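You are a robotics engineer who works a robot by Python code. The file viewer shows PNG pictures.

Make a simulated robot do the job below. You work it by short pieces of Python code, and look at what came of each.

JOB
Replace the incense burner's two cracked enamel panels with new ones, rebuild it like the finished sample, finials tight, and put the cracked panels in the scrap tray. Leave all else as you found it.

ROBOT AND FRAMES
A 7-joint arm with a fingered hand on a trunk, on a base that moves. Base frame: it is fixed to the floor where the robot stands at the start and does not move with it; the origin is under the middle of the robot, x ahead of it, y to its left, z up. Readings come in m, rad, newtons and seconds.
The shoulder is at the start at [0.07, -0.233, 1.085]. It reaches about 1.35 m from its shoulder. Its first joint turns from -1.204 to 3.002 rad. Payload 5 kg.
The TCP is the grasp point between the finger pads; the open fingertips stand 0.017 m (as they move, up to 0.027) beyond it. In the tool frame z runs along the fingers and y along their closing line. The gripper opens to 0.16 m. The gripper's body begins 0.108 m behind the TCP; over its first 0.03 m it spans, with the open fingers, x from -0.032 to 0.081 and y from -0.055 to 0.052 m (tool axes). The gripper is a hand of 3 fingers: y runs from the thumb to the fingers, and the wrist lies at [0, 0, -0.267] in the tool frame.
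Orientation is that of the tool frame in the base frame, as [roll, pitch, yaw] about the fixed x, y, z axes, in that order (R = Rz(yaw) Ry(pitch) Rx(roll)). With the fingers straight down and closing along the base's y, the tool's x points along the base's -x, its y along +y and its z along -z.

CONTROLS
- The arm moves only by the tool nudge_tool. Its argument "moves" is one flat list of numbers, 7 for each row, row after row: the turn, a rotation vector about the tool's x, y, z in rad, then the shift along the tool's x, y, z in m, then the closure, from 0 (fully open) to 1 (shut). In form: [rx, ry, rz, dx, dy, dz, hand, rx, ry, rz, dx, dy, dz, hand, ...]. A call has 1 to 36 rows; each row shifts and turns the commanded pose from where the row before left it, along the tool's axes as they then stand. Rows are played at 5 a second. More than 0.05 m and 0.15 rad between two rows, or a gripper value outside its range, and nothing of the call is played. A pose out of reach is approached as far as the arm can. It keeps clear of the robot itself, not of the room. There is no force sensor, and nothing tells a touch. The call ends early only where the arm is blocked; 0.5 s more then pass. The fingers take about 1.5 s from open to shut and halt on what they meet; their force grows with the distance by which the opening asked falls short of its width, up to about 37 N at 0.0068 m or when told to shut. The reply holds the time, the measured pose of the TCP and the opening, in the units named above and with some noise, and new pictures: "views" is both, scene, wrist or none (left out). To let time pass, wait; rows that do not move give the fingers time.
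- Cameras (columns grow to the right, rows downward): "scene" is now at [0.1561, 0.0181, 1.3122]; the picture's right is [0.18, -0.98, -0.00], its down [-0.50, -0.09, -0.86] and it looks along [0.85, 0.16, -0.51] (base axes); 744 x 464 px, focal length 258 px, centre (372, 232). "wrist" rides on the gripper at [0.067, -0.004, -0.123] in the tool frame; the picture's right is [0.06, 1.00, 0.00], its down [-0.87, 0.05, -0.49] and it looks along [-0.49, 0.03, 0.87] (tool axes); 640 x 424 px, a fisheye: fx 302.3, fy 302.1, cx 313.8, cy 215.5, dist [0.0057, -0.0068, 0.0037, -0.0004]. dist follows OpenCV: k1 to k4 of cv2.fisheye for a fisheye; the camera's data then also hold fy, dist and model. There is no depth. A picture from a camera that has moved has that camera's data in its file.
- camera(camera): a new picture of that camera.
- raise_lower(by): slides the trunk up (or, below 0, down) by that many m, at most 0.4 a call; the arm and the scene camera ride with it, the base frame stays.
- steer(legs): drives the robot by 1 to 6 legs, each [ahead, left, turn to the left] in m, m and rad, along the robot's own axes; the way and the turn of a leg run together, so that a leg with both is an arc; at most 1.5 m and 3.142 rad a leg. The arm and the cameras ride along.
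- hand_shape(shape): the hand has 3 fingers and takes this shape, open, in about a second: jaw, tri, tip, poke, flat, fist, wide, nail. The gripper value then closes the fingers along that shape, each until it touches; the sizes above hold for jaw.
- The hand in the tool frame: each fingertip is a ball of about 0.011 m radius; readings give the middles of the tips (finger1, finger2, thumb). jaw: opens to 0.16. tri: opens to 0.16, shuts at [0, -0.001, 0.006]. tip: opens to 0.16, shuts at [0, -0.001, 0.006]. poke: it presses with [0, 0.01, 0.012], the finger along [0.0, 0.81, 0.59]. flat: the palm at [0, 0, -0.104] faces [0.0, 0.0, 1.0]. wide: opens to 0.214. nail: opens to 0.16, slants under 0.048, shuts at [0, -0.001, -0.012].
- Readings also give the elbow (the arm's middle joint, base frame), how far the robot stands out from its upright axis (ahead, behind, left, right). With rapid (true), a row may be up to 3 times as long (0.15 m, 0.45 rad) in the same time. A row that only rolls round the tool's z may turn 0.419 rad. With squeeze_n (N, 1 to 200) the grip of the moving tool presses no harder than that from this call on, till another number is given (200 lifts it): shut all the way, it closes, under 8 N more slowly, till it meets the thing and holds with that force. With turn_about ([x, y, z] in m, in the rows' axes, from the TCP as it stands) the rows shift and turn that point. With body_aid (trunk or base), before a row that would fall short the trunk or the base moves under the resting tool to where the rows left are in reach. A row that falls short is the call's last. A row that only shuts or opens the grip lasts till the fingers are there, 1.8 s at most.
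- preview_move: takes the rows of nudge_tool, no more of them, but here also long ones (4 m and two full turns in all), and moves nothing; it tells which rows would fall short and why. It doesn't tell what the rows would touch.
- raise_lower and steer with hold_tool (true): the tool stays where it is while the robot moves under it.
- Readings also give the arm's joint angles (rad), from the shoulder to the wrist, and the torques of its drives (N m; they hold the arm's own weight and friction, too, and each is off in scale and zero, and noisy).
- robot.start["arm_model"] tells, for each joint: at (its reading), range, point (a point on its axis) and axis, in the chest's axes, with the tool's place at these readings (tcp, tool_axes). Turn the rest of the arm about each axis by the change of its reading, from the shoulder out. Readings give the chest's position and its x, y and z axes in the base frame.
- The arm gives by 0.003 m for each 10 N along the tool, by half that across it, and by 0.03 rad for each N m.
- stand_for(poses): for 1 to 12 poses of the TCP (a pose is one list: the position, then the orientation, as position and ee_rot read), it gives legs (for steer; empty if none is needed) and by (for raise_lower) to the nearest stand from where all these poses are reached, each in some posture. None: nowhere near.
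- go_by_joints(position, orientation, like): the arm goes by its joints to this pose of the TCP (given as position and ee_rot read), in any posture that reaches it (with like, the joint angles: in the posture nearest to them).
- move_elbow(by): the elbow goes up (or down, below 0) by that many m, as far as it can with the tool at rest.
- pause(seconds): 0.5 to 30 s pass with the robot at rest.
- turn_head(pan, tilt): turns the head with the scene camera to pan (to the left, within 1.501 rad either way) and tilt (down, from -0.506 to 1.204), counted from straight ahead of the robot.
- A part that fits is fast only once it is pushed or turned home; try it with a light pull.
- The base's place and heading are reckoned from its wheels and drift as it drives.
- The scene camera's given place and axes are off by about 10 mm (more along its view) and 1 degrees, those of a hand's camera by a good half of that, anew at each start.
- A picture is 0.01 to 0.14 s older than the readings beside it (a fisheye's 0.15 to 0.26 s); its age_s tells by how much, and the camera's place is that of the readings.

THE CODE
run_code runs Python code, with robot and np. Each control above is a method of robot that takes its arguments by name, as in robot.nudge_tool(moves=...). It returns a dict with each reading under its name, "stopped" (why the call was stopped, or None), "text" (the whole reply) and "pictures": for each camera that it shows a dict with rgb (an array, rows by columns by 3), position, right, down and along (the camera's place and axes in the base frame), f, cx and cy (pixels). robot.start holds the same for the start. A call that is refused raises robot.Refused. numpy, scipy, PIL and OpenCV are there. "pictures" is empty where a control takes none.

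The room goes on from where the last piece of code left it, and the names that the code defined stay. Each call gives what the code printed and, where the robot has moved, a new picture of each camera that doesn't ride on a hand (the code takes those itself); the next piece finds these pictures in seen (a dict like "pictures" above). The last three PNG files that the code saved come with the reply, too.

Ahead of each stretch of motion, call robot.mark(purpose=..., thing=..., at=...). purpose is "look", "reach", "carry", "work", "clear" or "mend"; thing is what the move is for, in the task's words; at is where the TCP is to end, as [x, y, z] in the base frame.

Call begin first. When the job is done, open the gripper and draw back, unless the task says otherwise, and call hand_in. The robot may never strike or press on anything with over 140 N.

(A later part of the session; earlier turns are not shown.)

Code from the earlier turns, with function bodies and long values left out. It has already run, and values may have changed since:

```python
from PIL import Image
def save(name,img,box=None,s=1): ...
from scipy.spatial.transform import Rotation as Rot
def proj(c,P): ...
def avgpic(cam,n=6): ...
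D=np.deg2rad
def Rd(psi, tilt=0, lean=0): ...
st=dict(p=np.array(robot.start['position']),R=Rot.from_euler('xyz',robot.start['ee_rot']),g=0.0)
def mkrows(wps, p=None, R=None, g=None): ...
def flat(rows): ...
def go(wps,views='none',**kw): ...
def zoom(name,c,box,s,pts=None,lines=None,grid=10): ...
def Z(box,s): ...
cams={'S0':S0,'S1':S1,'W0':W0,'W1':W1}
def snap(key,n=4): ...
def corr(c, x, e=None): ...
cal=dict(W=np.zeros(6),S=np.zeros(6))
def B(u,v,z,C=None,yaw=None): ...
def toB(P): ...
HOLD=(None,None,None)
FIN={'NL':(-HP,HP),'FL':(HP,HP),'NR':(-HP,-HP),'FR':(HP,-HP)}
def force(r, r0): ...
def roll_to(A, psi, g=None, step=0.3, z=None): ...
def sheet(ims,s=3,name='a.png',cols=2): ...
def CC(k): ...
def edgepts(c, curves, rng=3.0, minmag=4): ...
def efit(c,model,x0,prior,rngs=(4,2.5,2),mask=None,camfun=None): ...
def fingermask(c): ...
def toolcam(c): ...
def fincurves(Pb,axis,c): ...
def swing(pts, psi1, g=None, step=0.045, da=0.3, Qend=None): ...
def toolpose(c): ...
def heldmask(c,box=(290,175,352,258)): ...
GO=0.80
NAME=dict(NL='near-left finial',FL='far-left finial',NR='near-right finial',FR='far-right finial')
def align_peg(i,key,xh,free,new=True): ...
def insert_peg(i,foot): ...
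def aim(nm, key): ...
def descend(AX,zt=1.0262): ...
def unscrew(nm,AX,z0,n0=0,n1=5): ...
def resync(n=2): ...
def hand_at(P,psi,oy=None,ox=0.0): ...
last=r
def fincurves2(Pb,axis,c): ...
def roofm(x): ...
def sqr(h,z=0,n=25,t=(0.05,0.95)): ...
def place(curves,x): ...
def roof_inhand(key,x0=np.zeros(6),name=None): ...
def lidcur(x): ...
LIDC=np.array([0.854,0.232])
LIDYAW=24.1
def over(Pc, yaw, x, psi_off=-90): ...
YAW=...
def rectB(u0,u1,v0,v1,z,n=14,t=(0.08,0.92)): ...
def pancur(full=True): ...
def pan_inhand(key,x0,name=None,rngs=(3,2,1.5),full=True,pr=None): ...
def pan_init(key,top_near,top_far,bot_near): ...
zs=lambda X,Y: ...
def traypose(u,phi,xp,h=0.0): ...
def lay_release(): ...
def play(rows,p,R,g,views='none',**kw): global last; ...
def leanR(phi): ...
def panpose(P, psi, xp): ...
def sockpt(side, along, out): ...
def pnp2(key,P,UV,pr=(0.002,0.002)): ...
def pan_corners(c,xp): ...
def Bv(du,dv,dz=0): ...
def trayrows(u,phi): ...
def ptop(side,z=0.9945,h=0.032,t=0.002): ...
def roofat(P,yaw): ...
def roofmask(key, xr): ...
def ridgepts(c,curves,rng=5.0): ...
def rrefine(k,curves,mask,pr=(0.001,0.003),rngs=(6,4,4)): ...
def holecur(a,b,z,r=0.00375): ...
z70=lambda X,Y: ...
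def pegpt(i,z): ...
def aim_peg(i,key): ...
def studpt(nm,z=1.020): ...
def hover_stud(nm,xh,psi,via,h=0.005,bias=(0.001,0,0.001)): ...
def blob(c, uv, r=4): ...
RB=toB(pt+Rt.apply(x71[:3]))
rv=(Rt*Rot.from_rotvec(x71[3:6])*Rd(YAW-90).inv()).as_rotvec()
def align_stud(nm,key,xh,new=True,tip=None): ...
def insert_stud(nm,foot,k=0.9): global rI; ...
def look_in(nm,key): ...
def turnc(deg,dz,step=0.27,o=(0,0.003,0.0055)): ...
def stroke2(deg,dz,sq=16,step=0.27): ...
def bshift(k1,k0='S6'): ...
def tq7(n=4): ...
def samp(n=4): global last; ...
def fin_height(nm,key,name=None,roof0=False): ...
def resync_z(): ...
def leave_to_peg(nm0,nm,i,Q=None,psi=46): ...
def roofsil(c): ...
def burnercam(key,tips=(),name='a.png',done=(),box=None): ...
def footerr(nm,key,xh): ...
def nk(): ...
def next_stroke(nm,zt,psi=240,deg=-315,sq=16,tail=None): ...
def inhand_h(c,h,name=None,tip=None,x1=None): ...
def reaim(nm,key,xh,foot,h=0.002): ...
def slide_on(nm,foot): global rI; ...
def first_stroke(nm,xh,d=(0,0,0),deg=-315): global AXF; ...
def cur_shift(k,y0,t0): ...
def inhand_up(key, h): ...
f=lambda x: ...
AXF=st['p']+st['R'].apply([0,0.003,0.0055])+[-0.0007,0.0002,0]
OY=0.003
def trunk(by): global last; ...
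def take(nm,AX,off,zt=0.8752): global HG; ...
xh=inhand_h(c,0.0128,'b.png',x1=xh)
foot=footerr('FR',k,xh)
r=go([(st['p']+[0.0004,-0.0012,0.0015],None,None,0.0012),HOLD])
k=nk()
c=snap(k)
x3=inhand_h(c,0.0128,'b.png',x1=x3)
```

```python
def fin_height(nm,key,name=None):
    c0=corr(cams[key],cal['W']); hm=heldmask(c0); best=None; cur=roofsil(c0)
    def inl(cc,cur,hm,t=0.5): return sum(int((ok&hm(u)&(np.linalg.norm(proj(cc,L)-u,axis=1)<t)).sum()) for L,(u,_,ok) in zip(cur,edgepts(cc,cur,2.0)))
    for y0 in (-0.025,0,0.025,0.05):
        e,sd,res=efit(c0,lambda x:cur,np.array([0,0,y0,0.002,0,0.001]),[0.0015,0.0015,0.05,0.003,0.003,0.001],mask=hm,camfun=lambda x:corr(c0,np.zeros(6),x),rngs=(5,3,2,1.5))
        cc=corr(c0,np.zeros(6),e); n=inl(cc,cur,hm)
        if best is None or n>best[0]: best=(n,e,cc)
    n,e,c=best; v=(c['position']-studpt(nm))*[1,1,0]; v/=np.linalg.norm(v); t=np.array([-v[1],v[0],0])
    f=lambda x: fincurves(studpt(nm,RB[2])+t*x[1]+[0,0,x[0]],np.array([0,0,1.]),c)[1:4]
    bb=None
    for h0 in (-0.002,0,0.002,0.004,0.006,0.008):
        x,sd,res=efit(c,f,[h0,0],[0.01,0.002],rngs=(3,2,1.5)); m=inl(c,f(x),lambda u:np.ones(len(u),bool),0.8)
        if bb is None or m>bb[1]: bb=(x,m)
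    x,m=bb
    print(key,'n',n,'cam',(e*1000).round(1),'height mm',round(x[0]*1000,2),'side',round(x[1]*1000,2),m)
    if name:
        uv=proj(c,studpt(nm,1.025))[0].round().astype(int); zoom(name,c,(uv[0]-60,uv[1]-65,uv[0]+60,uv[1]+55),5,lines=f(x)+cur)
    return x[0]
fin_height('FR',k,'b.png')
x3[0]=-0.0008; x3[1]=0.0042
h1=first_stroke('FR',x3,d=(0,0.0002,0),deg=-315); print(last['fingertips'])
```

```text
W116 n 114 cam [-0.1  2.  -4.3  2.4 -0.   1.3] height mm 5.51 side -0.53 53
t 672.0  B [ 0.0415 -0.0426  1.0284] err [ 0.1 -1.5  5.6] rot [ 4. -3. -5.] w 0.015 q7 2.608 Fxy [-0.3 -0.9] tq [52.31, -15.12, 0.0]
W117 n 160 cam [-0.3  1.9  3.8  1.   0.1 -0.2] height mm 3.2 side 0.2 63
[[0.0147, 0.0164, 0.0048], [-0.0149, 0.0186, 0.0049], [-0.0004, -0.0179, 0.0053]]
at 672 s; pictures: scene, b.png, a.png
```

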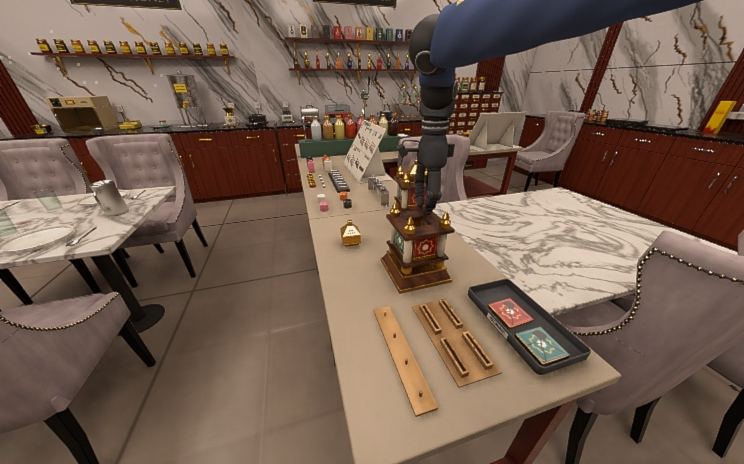

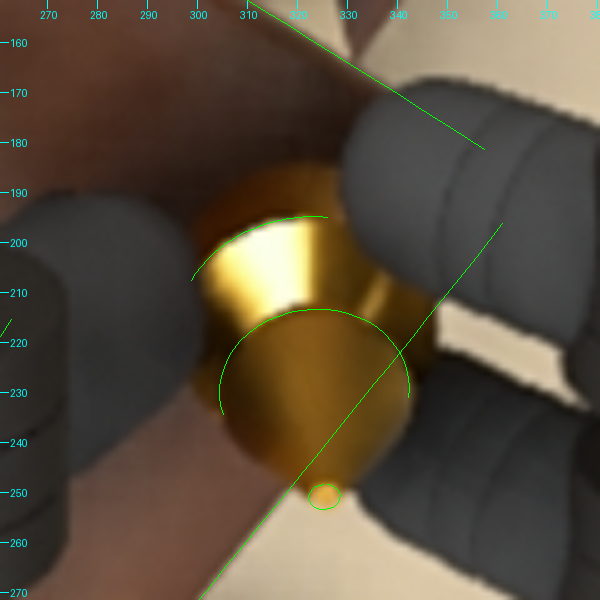

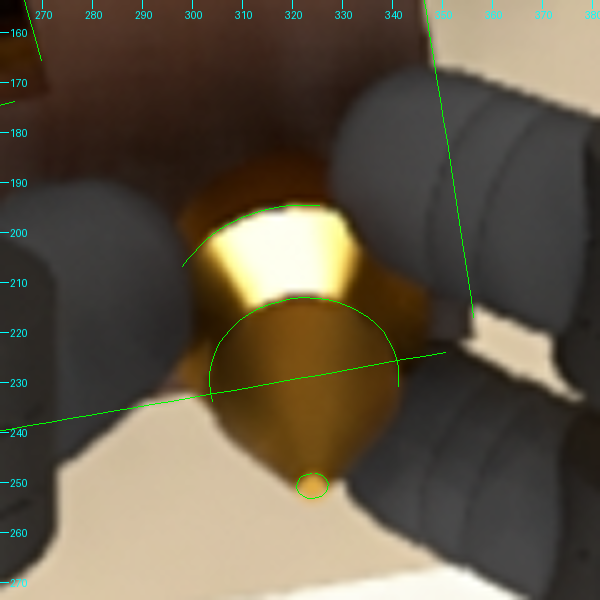

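```python
def next_stroke(nm,zt,psi=238,deg=-315,sq=16,g=0.96):
    r=go([(None,None,GO)]); ez=last['position'][2]-st['p'][2]
    r=go(roll_to([AXF[0],AXF[1],zt-ez],psi,step=0.40),rapid=True); dz=np.clip(zt-r['position'][2],-0.003,0.003)
    pre=[(st['p']+[0,0,dz],None,None)] if abs(dz)>0.0008 else []
    p0=st['p'].copy()
    if pre: st['p']=p0+[0,0,dz]
    w=turnc(deg,deg/360*0.001,0.27,o=(0,OY,0.0055)); st['p']=p0
    r=go(pre+[(None,None,g)]+w,rapid=True,squeeze_n=sq); print(r['fingertips']); k=nk(); snap(k); return fin_height(nm,k,'a.png')
h2=next_stroke('FR',1.028)
if abs(last['fingertips'][0][1]-last['fingertips'][1][1])<0.005:
    h3=next_stroke('FR',1.0272)
```

```text
t 673.3  B [ 0.0416 -0.0414  1.0278] err [-0.4 -0.4  5. ] rot [ 4. -4. -5.] w 0.0314 q7 2.606 Fxy [0. 0.] tq [53.63, -16.8, -0.07]
t 676.7  B [ 0.0437 -0.0407  1.0268] err [-0.4 -0.8  3.8] rot [ 4. -5. -1.] w 0.0314 q7 -2.581 Fxy [0.2 0.2] tq [48.24, -21.53, 0.02]
t 682.3  B [ 0.0418 -0.0437  1.027 ] err [-0.3 -2.1  3.7] rot [ 3. -5. -5.] w 0.0159 q7 2.599 Fxy [ 0.4 -3.3] tq [56.05, -17.01, -0.1]
[[0.015, 0.0167, 0.006], [-0.0149, 0.0167, 0.0063], [-0.0003, -0.0186, 0.004]]
W118 n 156 cam [-0.2  6.4 39.2  2.2 -2.1  1. ] height mm 2.61 side 0.12 64
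t 683.4  B [ 0.042  -0.0422  1.0284] err [-0.8 -0.7  5.1] rot [ 6. -4.  1.] w 0.0321 q7 2.594 Fxy [-0.4  0.4] tq [53.62, -16.36, -0.09]
t 686.8  B [ 0.0436 -0.0397  1.027 ] err [-1.  -0.   4.9] rot [-2. -3. -1.] w 0.0324 q7 -2.581 Fxy [ 0.3 -0.4] tq [47.58, -21.37, -0.09]
t 692.4  B [ 0.0419 -0.0429  1.0257] err [-0.6 -1.4  4.5] rot [ 5. -5. -5.] w 0.017 q7 2.587 Fxy [-0.4 -0.4] tq [57.88, -19.66, -0.27]
[[0.0144, 0.0163, 0.0059], [-0.0143, 0.0176, 0.0053], [0.0002, -0.0188, 0.0037]]
W119 n 154 cam [-1.5 11.4 -1.5  1.6 -0.7  0.3] height mm 1.72 side 0.12 66
at 692 s; pictures: scene, a.png
```

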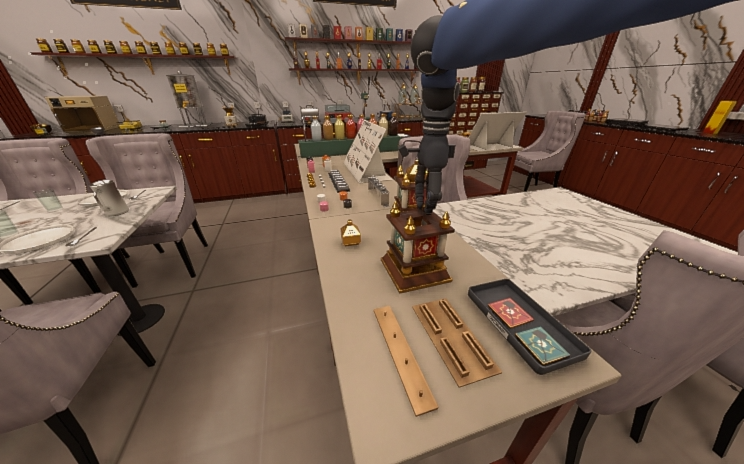

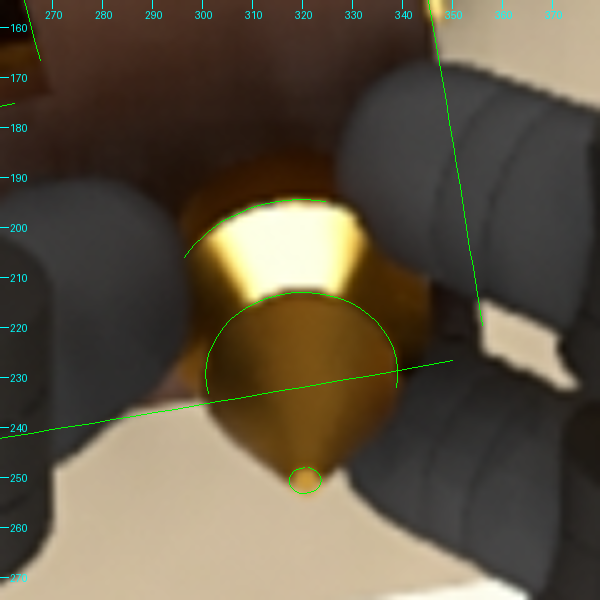

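```python
h4=next_stroke('FR',1.0268)
h5=next_stroke('FR',1.0262,deg=-250,sq=20); t=samp(2)
```

```text
t 693.6  B [ 0.044  -0.0421  1.0275] err [0.9 0.3 6.3] rot [ 6. -8. -3.] w 0.032 q7 2.583 Fxy [ 0.1 -0.5] tq [53.82, -14.93, -0.06]
t 697.0  B [ 0.0444 -0.042   1.0257] err [ 0.8 -1.6  5.2] rot [ 6. -2. -2.] w 0.0325 q7 -2.583 Fxy [-0.   0.5] tq [47.84, -21.26, -0.02]
t 702.6  B [ 0.0421 -0.0439  1.0263] err [ 0.1 -2.2  5.6] rot [ 0. -6. -8.] w 0.0183 q7 2.599 Fxy [ 0.5 -3.4] tq [54.74, -16.23, -0.03]
[[0.0148, 0.0166, 0.0053], [-0.0149, 0.0176, 0.006], [-0.0001, -0.0183, 0.0042]]
W120 n 156 cam [-0.5  3.3 52.2  1.7  0.3 -1.1] height mm 1.09 side 0.07 65
t 703.7  B [ 0.0417 -0.0435  1.0277] err [-0.4 -2.   7. ] rot [-0. -9. -2.] w 0.0323 q7 2.595 Fxy [-0.4  0.5] tq [53.74, -16.07, -0.11]
t 707.1  B [ 0.0432 -0.0411  1.0261] err [-0.7 -1.4  6.9] rot [-0. -6. -3.] w 0.0321 q7 -2.583 Fxy [0.  0.7] tq [48.05, -21.14, -0.13]
t 711.8  B [ 0.0427 -0.0472  1.0251] err [-0.1 -2.5  6.6] rot [ 3. -4. -4.] w 0.0167 q7 1.463 Fxy [-3.2 -0.7] tq [56.01, -19.36, 0.01]
[[0.0152, 0.0175, 0.005], [-0.0146, 0.0188, 0.0051], [0.0, -0.0184, 0.0039]]
W121 n 127 cam [ 7.4 -0.8  9.9  1.3 -1.9  1.6] height mm -0.25 side 1.37 54
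t 712.4 tq7 [0.01, 0.23, 0.18] mean 0.14 rz [-4. -6. -6.]
at 712 s; pictures: scene, a.png
```

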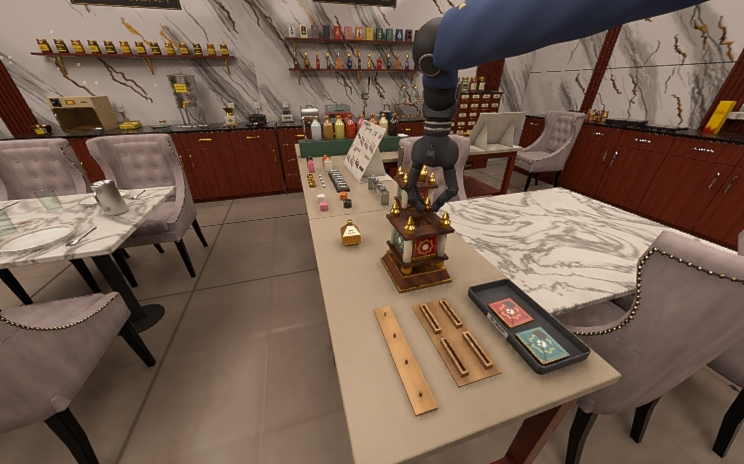

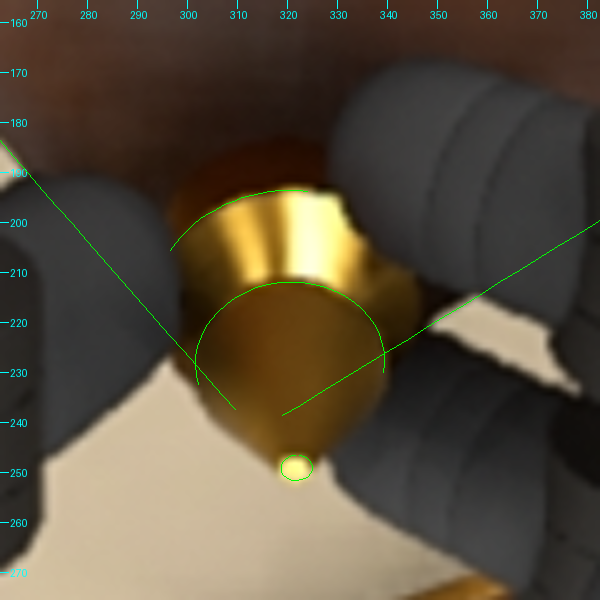

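```python
r=go(turnc(-35,-0.0001,0.14,o=(0,0.003,0.0055))); t=samp(3); print(last['fingertips'])
```

```text
t 714.0  B [ 0.0412 -0.0452  1.0248] err [-0.8 -2.3  6.4] rot [ 4. -8.  2.] w 0.0168 q7 2.059 Fxy [-0.4  3.3] tq [55.1, -17.39, 0.27]
t 714.8 tq7 [0.27, 0.18, 0.17, 0.16] mean 0.20 rz [2. 4. 4. 8.]
[[0.0151, 0.0169, 0.0056], [-0.0146, 0.0188, 0.0051], [0.0, -0.0184, 0.0039]]
at 715 s; pictures: scene
```

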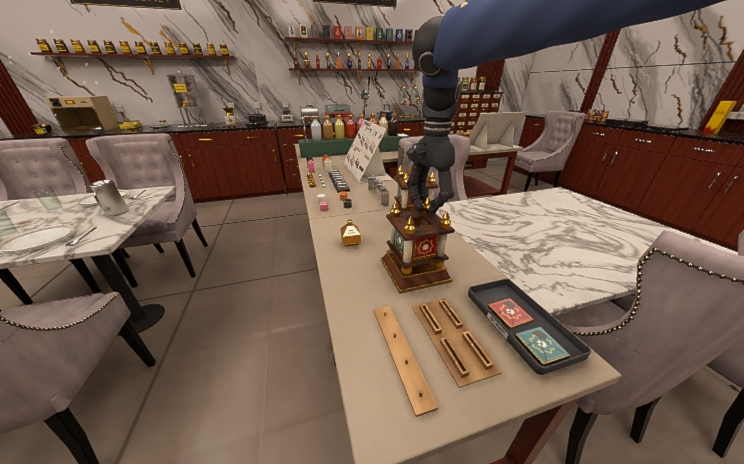

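```python
r=go([HOLD]+turnc(-25,0,0.12,o=(0,0.003,0.0055)),squeeze_n=27); t=samp(3); print(last['fingertips'])
k=nk(); snap(k); fin_height('FR',k,'a.png')
s=avgpic('scene',6); cams['S14']=s; bshift('S14','S10')
```

```text
t 716.3  B [ 0.0413 -0.0431  1.0249] err [-1.1 -1.6  6.5] rot [ 9. -5.  8.] w 0.0169 q7 2.489 Fxy [-3.7  2.6] tq [56.63, -19.62, 0.15]
t 717.1 tq7 [0.15, 0.12, 0.23, 0.22] mean 0.18 rz [8. 7. 7. 7.]
[[0.0148, 0.0153, 0.0049], [-0.0153, 0.0187, 0.005], [0.0007, -0.017, 0.0042]]
W122 n 148 cam [-1.2  1.7 -4.4  1.2 -1.1  0.7] height mm 0.35 side 0.3 62
tray [0.51 0.03 0.98] NL corner [-0.41 -0.32] NR corner [-0.33 -0.27] FL corner [-0.44 -0.35]
at 717 s; pictures: scene, a.png
```

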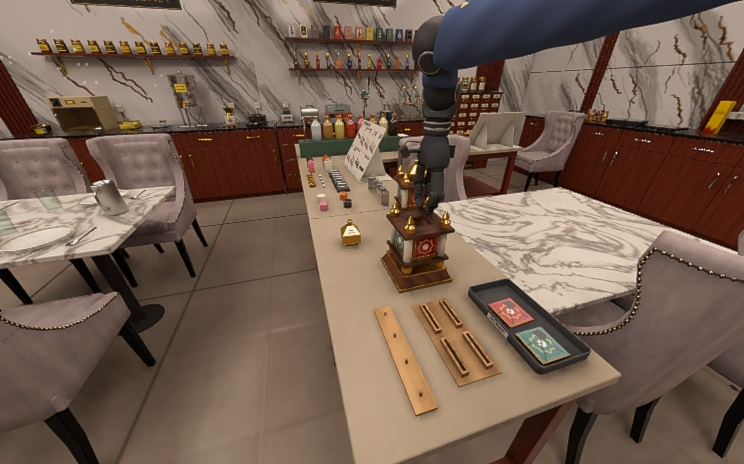

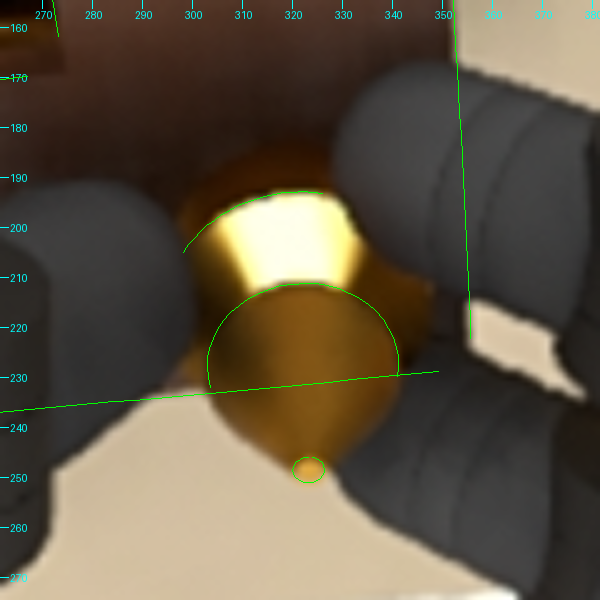

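```python
r=go([HOLD,HOLD]+turnc(-12,0,0.1,o=(0,0.003,0.0055)),squeeze_n=36); t=samp(5); print(last['fingertips'])
k=nk(); snap(k); fin_height('FR',k,'a.png')
s=avgpic('scene',6); cams['S15']=s; bshift('S15','S14')
```

```text
t 718.8  B [ 0.0422 -0.0418  1.0258] err [-0.7 -0.6  7.4] rot [ 7. -5.  7.] w 0.0164 q7 2.707 Fxy [0.3 6.5] tq [56.56, -17.81, 0.23]
t 720.3 tq7 [0.23, 0.32, 0.34, 0.37, 0.34, 0.22] mean 0.30 rz [7. 7. 7. 7. 7. 7.]
[[0.0151, 0.0133, 0.0049], [-0.0162, 0.0185, 0.006], [0.0, -0.0167, 0.0028]]
W123 n 159 cam [-3.1  3.8 -4.4  1.3 -0.6  0.4] height mm 0.77 side 0.03 61
tray [0.21 0.58 0.98] NL corner [-0.21 -0.22] NR corner [ 0.03 -0.12] FL corner [-0.08 -0.21]
at 720 s; pictures: scene, a.png
```

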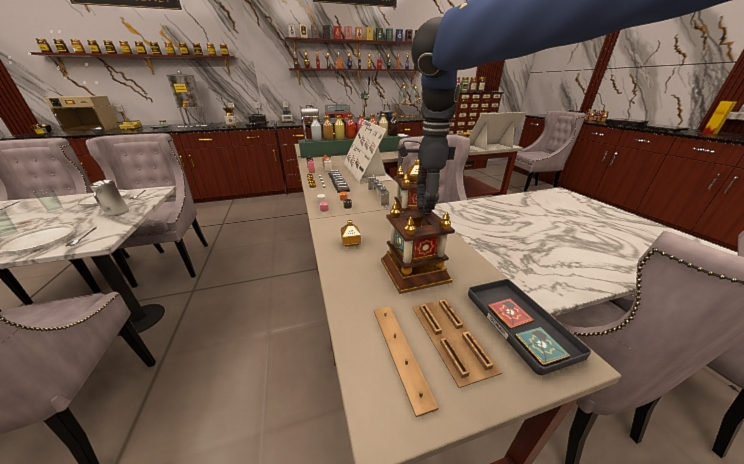

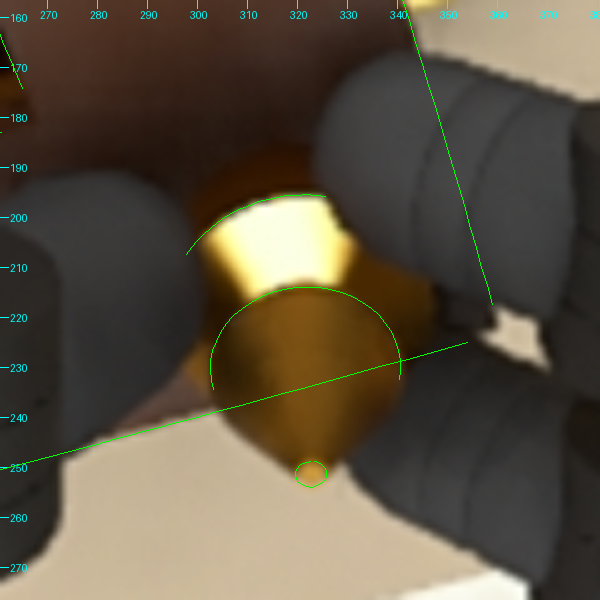

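```python
print(LIDC,LIDYAW)
robot.mark(purpose='clear',thing=NAME['FR'],at=list(st['p']+[0,0,0.05]))
r=go([(None,None,GO)],squeeze_n=16)
st['p']=st['p']+[0,-0.001,last['position'][2]-st['p'][2]-0.001]
robot.mark(purpose='reach',thing='lid',at=[LIDC[0],LIDC[1],0.8865])
p0=st['p'].copy(); p1=p0+[0,0,0.042]; T=np.array([LIDC[0],LIDC[1],0.955])
first=[(p0+[0,0,0.012],None,None,0.015),(p1,None,None,0.03)]; st['p']=p1
w=swing([p1+[0,0,0.035],np.array([0.82,0.13,1.11]),T+[0,0,0.09],T],LIDYAW,g=0.52,step=0.04,da=0.14); st['p']=p0
w=first+w+[HOLD,HOLD]
rows=mkrows(w)[0]; pr_=robot.preview_move(moves=flat(rows[:36]))['text']; print(len(rows),pr_[:200])
assert 'every row is in reach' in pr_
r=go(w)
k=nk(); c=snap(k); save('a.png',c['rgb'],s=2)
for kk in ['W2','W3','W4','W5','W6','W7']: print(kk,cams[kk]['tcp'][0],round(cams[kk]['tips'][0][1]-cams[kk]['tips'][2][1],4))
```

```text
[0.854 0.232] 24.1
t 721.7  B [ 0.042  -0.0428  1.0261] err [-0.4 -1.5  7.7] rot [ 2. -5. -3.] w 0.0315 q7 2.712 Fxy [0.1 0.3] tq [54.23, -15.76, -0.03]
23 every row is in reach
fingertips at the last pose, as now bent (base frame): [[0.831, 0.25, 0.95], [0.859, 0.261, 0.951], [0.867, 0.206, 0.952]]
t 726.4  B [0.201  0.1362 0.957 ] err [ 0.4 -0.9  2. ] rot [ 1. -2. -4.] w 0.0765 q7 0.948 Fxy [-0.1 -0.3] tq [57.3, -18.65, -0.01]
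W2 [0.7335 0.0042 1.1335] 0.0763
W3 [0.7426 0.0195 1.0321] 0.0977
W4 [0.7426 0.0194 1.0322] 0.0767
W5 [0.7423 0.0191 1.0351] 0.0767
W6 [0.742 0.018 1.105] 0.0751
W7 [0.8554 0.2313 0.8939] 0.0751
at 726 s; pictures: scene, a.png
```

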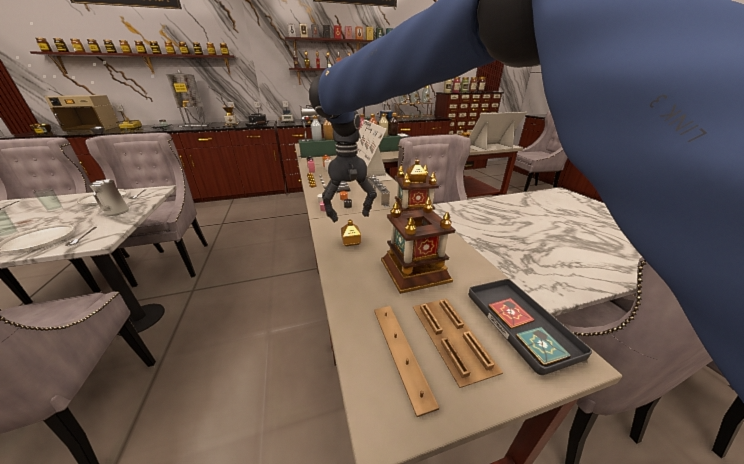

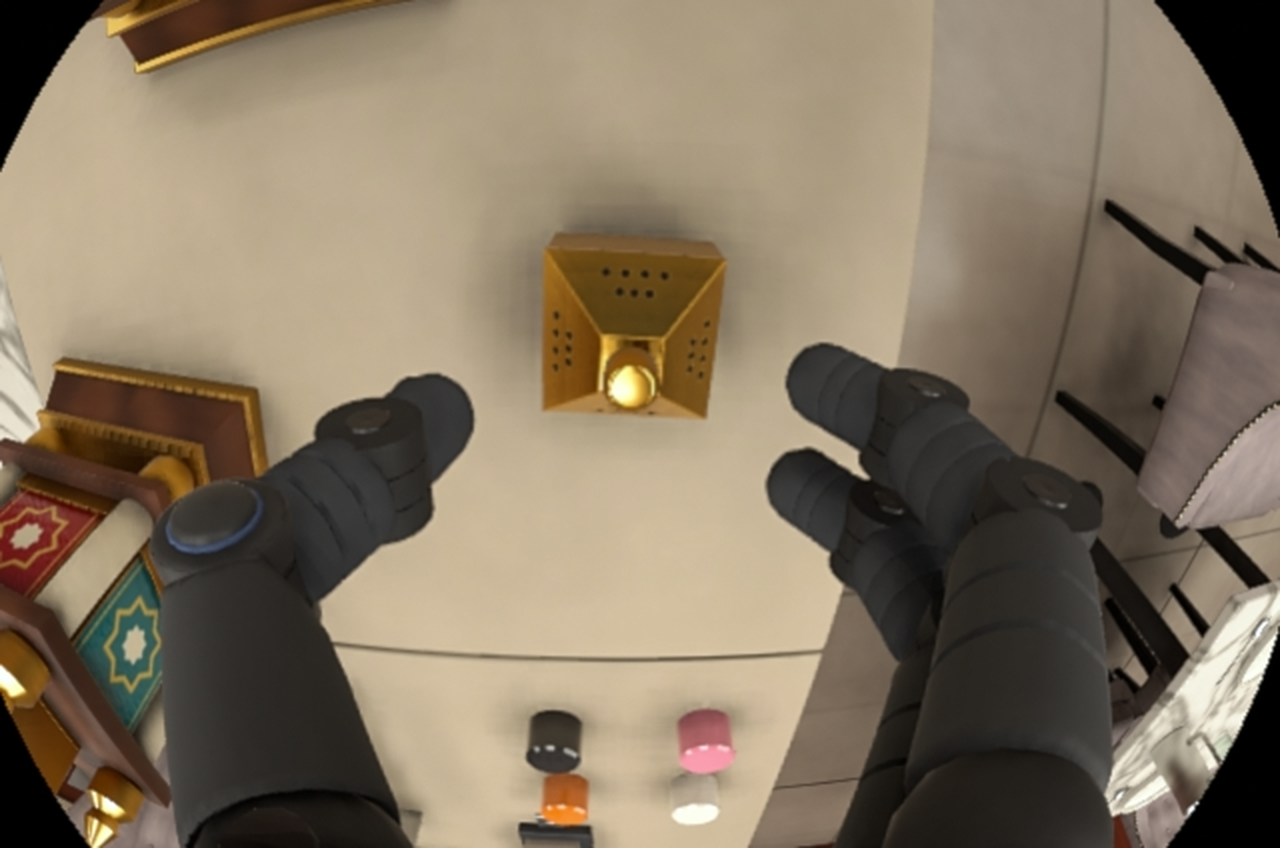

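```python
c=CC(k)
x,sd,res=efit(c,lidcur,[LIDC[0],LIDC[1],0.8925,D(LIDYAW)],[0.004,0.004,0.001,0.05],rngs=(5,3,2,1.5)); print(x,np.degrees(x[3]),res)
zoom('a.png',c,(255,100,380,225),7,lines=lidcur(x)); LX=x.copy()
off=toolpose(c)[0]-st['p']; print(off)
# the lid in the hand when I first took it off
ims=[]
for kk in ['W4','W6','W7']:
    ct=toolcam(cams[kk]); xi,sd,res=efit(ct,lambda x:place(sqr(0.029,0,12,(0.1,0.9)),x),[0,0,-0.006,0,0,0],[0.003,0.003,0.003,0.02,0.02,0.03],mask=fingermask(ct),rngs=(6,4,2.5,1.5)); print(kk,(xi*1000).round(1),res)
    zoom('b.png',ct,(200,70,440,330),2,lines=place(sqr(0.029,0,12,(0.1,0.9)),xi)); ims.append(np.array(Image.open('b.png')))
sheet(ims,s=1,cols=3,name='b.png')
```

```text
[0.8527 0.2325 0.8906 0.4175] 23.921192549686264 0.16912268750900522
[-0.     -0.      0.0016]
W4 [  0.8  -0.1  -7.  -31.8 -42.2 -12.4] 0.20850890341756612
W6 [  2.4   1.1 -10.1  10.9   8.9  -6.2] 0.21776222291750827
W7 [-0.8  0.3 -5.5 14.1 -8.6 -1.3] 0.12961975629191713
at 726 s; pictures: a.png, b.png
```

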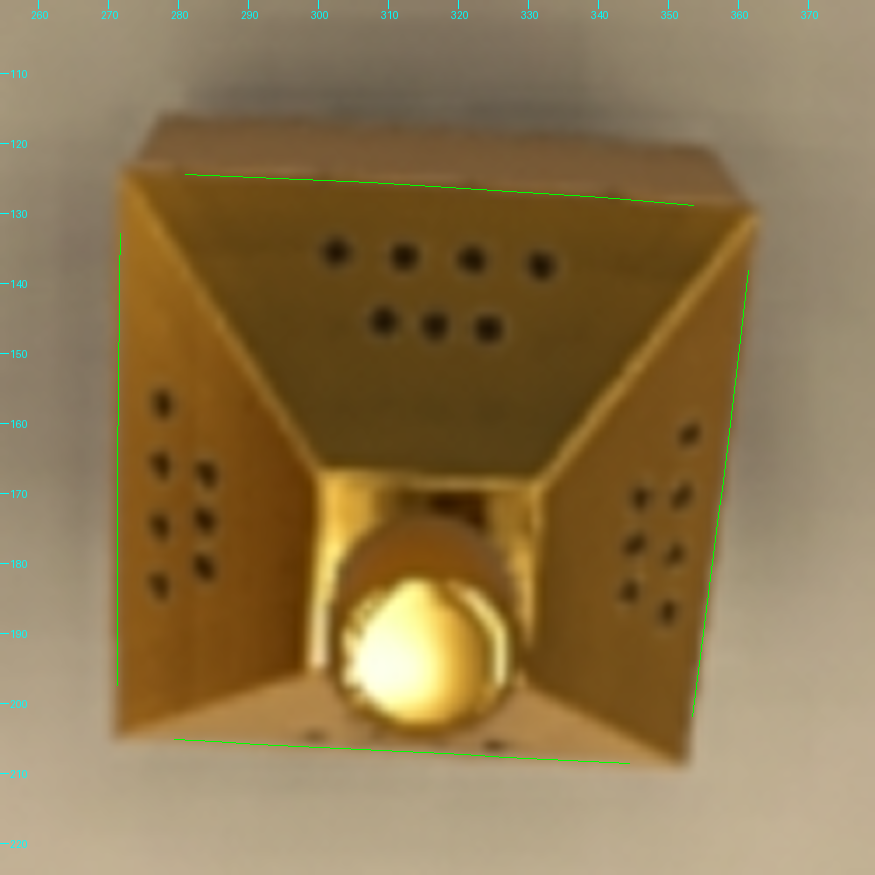

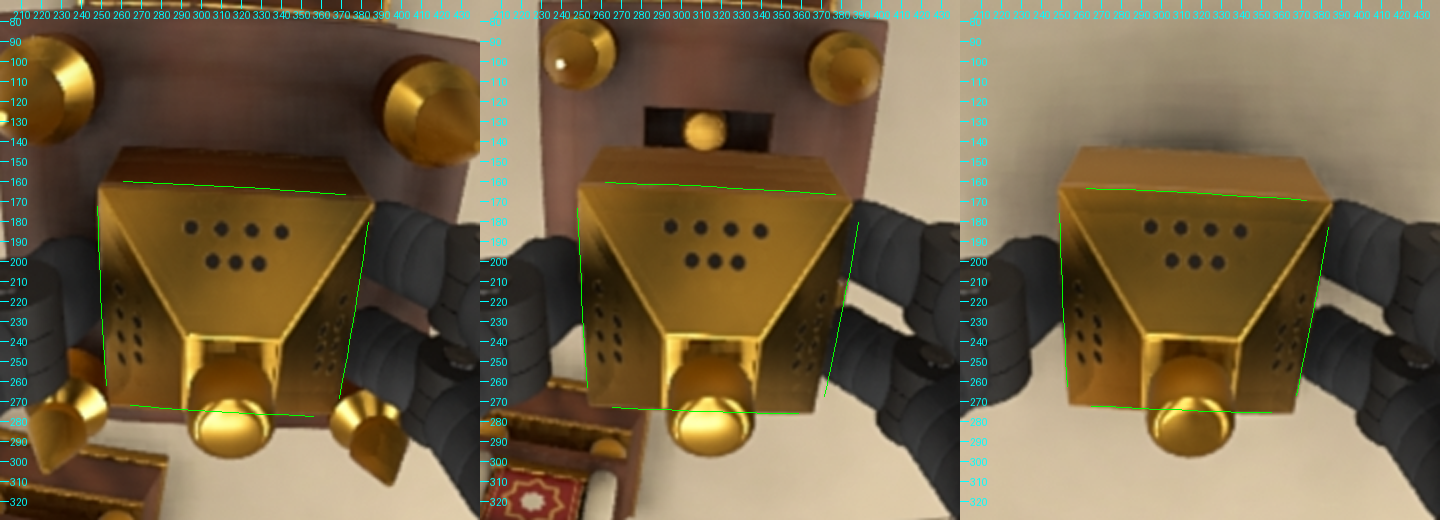

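```python
Q=Rd(np.degrees(LX[3])+0.15); T=np.array([LX[0],LX[1],LX[2]-0.0055])-off
r=go([(T+[0,0,0.012],Q,0.52,0.025),(T,None,0.52,0.008)])
r=go([(None,None,0.75)],squeeze_n=12); r0=r
robot.mark(purpose='carry',thing='lid',at=list(B(0,0,1.032)))
r=go([(st['p']+[0,0,0.006],None,None,0.004),(st['p']+[0,0,0.05],None,None,0.016)]); print(force(r,r0).round(1))
k=nk(); snap(k); ct=toolcam(cams[k]); zL=Z((200,70,440,330),4)
lidL=sqr(0.029,0,16,(0.08,0.92))
xi,sd,res=efit(ct,lambda x:place(lidL,x),[-0.0005,0,-0.0055,0,0,0],[0.003,0.003,0.002,0.015,0.015,0.03],mask=None,rngs=(4,2.5,1.5)); print((xi*1000).round(1),res)
zoom('a.png',ct,(200,70,440,330),4,lines=place(lidL,xi))
```

```text
t 727.8  B [0.202  0.1377 0.8858] err [1.7 0.4 2.3] rot [ 6. -9. -3.] w 0.0765 q7 0.962 Fxy [-0.   0.2] tq [60.41, -16.9, 0.04]
t 729.7  B [0.2031 0.1362 0.8853] err [ 3.4 -0.4  1.8] rot [ 6. -9. -3.] w 0.0539 q7 0.962 Fxy [-0.5 -0.2] tq [61.76, -17.68, -0.02]
t 731.2  B [0.1992 0.1367 0.9369] err [-0.3 -1.8  3.4] rot [ 6. -9. -5.] w 0.0539 q7 0.923 Fxy [0.7 0.1] tq [59.69, -19.24, -0.03]
[-0.2  0.4  0.3]
[  0.8   0.3  -6.7   3.  -13.4   2.4] 0.17570523316613992
at 731 s; pictures: scene, a.png
```

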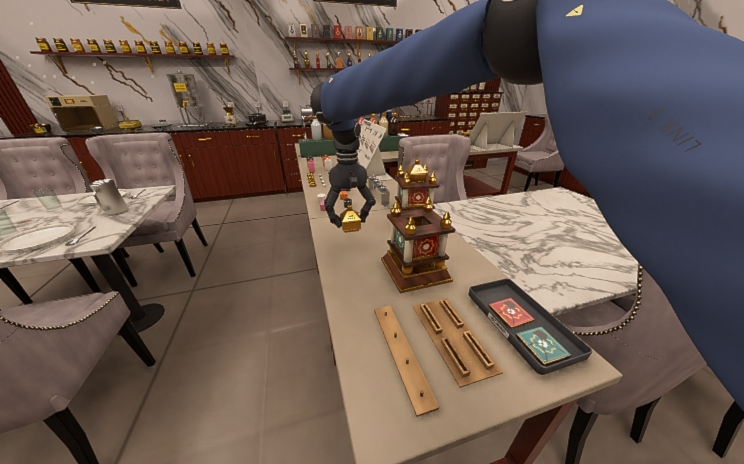

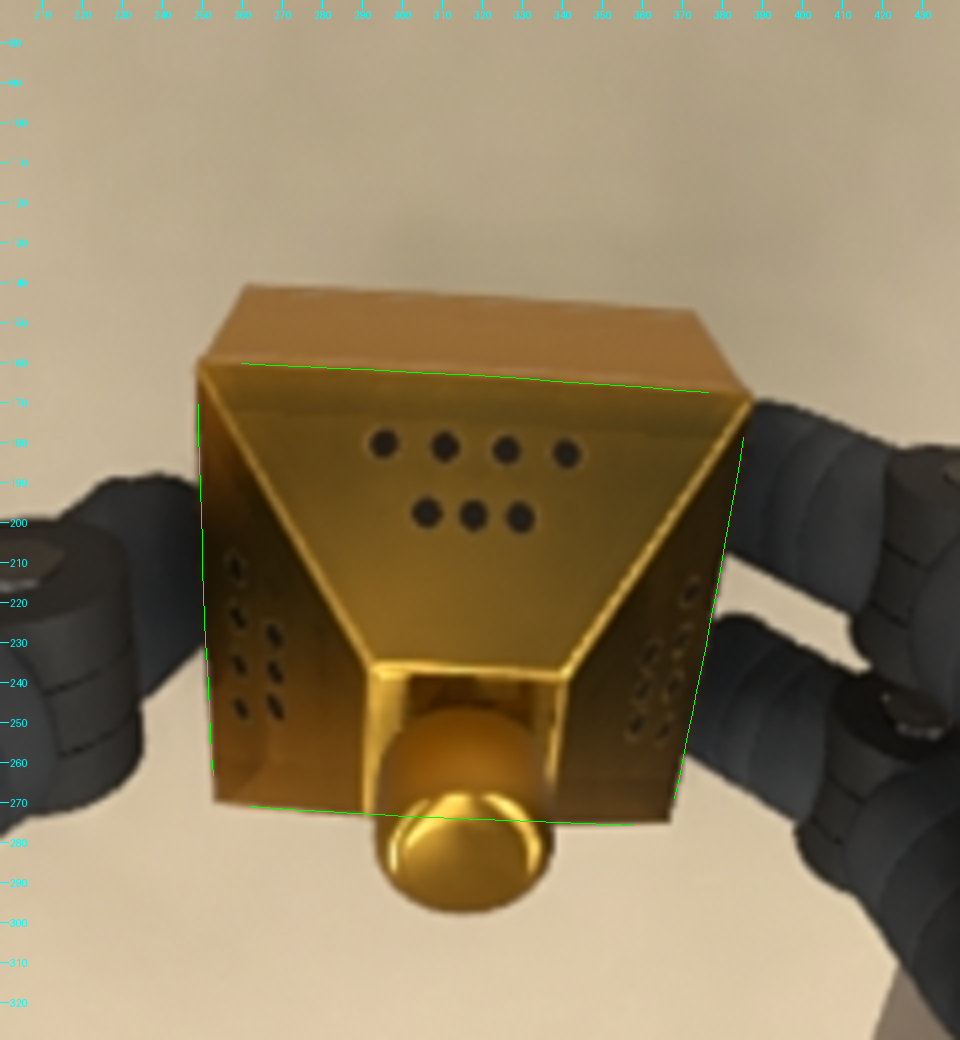

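```python
Qp=Rd(YAW+np.degrees(rv[2])+0.15); Qp=Rot.from_rotvec([-0.004,0.006,0])*Qp
err=np.array([0.002,-0.001,0.0025])+[0.001,0,0]
Pp=B(RB[0],RB[1],1.0455)-Qp.apply([0.0003,0.0002,0])-err
w=swing([st['p']+[-0.005,-0.005,0.15],B(0.04,0.07,1.135),Pp+[0,0,0.08],Pp+[0,0,0.05]],YAW,Qend=Qp,step=0.035,da=0.12)
print(np.array([toB(q[0]) for q in w]).round(3))
r=go(w+[(Pp+[0,0,0.008],Qp,None,0.014),(Pp,Qp,None,0.005),HOLD,HOLD])
k=nk(); snap(k,6); burnercam(k,done=list(FIN),box=(150,20,480,330))
```

```text
[[ 0.2    0.138  0.946]
 [ 0.199  0.138  0.964]
 [ 0.198  0.137  0.986]
 [ 0.196  0.137  1.012]
 [ 0.191  0.135  1.039]
 [ 0.179  0.13   1.067]
 [ 0.157  0.121  1.089]
 [ 0.131  0.109  1.104]
 [ 0.103  0.097  1.114]
 [ 0.075  0.083  1.122]
 [ 0.05   0.067  1.128]
 [ 0.028  0.048  1.13 ]
 [ 0.014  0.027  1.127]
 [ 0.003  0.01   1.12 ]
 [-0.002  0.002  1.106]
 [-0.002  0.002  1.093]]
t 736.3  B [-0.0025  0.0025  1.0436] err [-0.9 -0.   0.6] rot [ 5. -8. -6.] w 0.0539 q7 0.92 Fxy [ 0.5 -0.3] tq [50.57, -18.65, -0.03]
cam [-0.4 17.3  3.8  4.4 -1.2 -0.5] curves [(17, 0.1), (19, 0.0), 0, (34, -0.1), (3, -0.2), (1, 0.6), 0, (11, 0.4), 0, 0, 0, (30, 0.1)] tips
at 736 s; pictures: scene, a.png
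```

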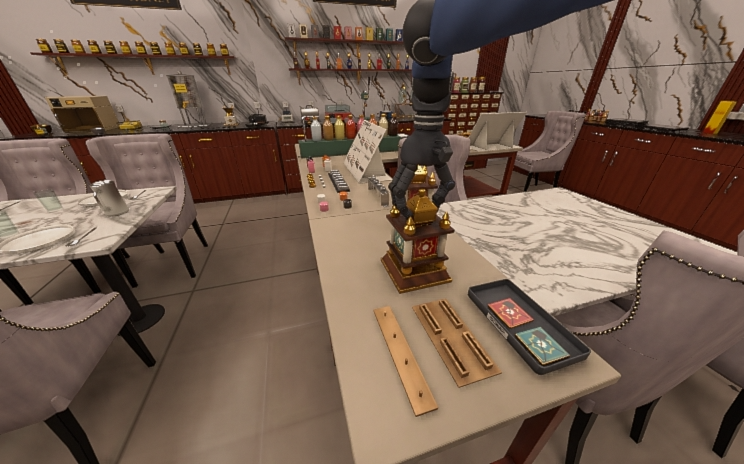

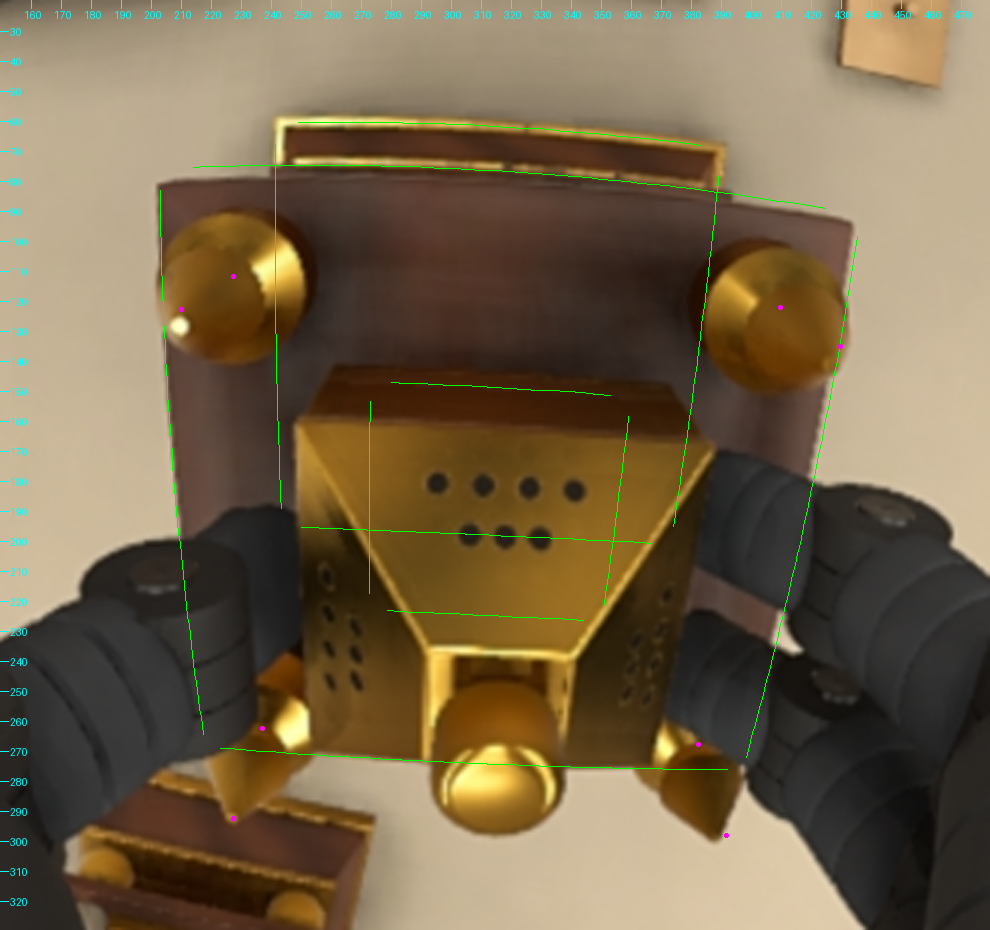

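```python
KH=k
def tiles(key,pts,name,s=12,r=12):
    ims=[]
    for q in pts:
        zoom('t.png',cams[key],(q[0]-r,q[1]-r,q[0]+r,q[1]+r),s); ims.append(np.array(Image.open('t.png')))
    sheet(ims,s=1,cols=4,name=name)
ph=[(209,128),(425,141),(227,290),(389,297),(202,81),(433,94),(242,60),(390,68)]
p4=[(201,128),(440,141),(223,303),(394,310),(187,81),(452,96),(235,60),(395,68)]
tiles(KH,ph,'a.png'); tiles('W4',p4,'b.png'); save('c.png',cams['W4']['rgb'],box=(150,20,480,330),s=3)
```

```text
at 736 s; pictures: t.png, b.png, c.png
```

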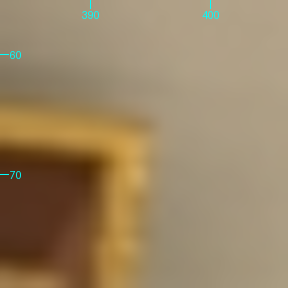

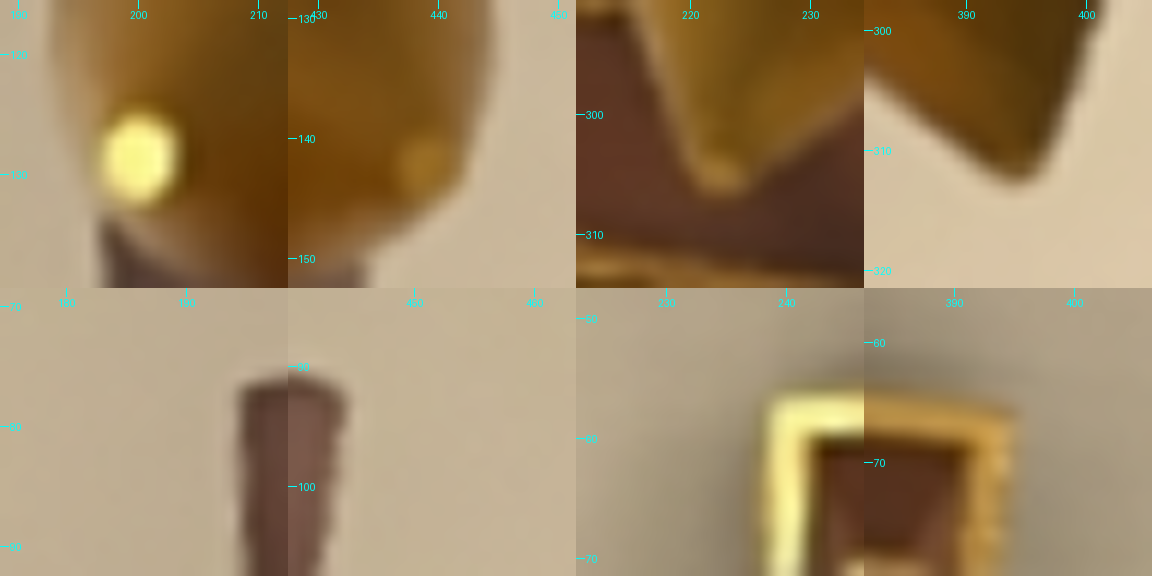

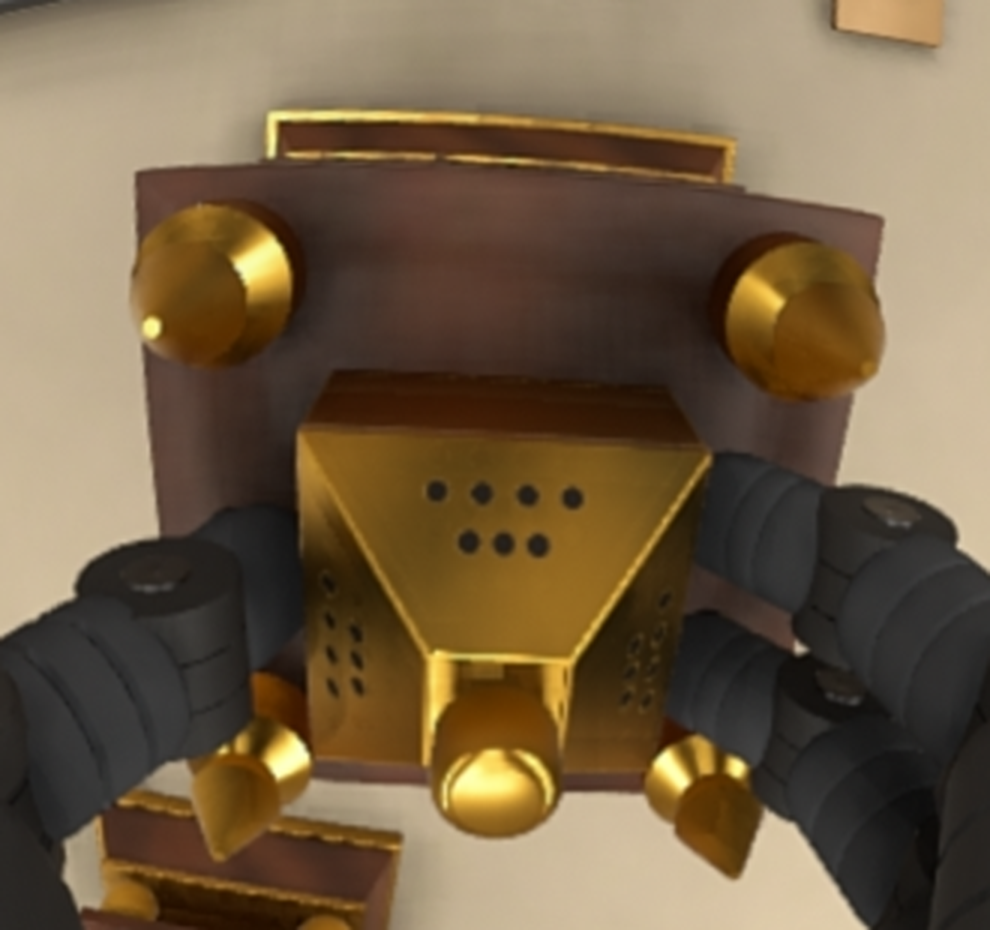

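```python
tiles(KH,ph,'a.png')
import os
Image.open('a.png').save('b.png')
```

```text
at 736 s; pictures: t.png, a.png, b.png
```

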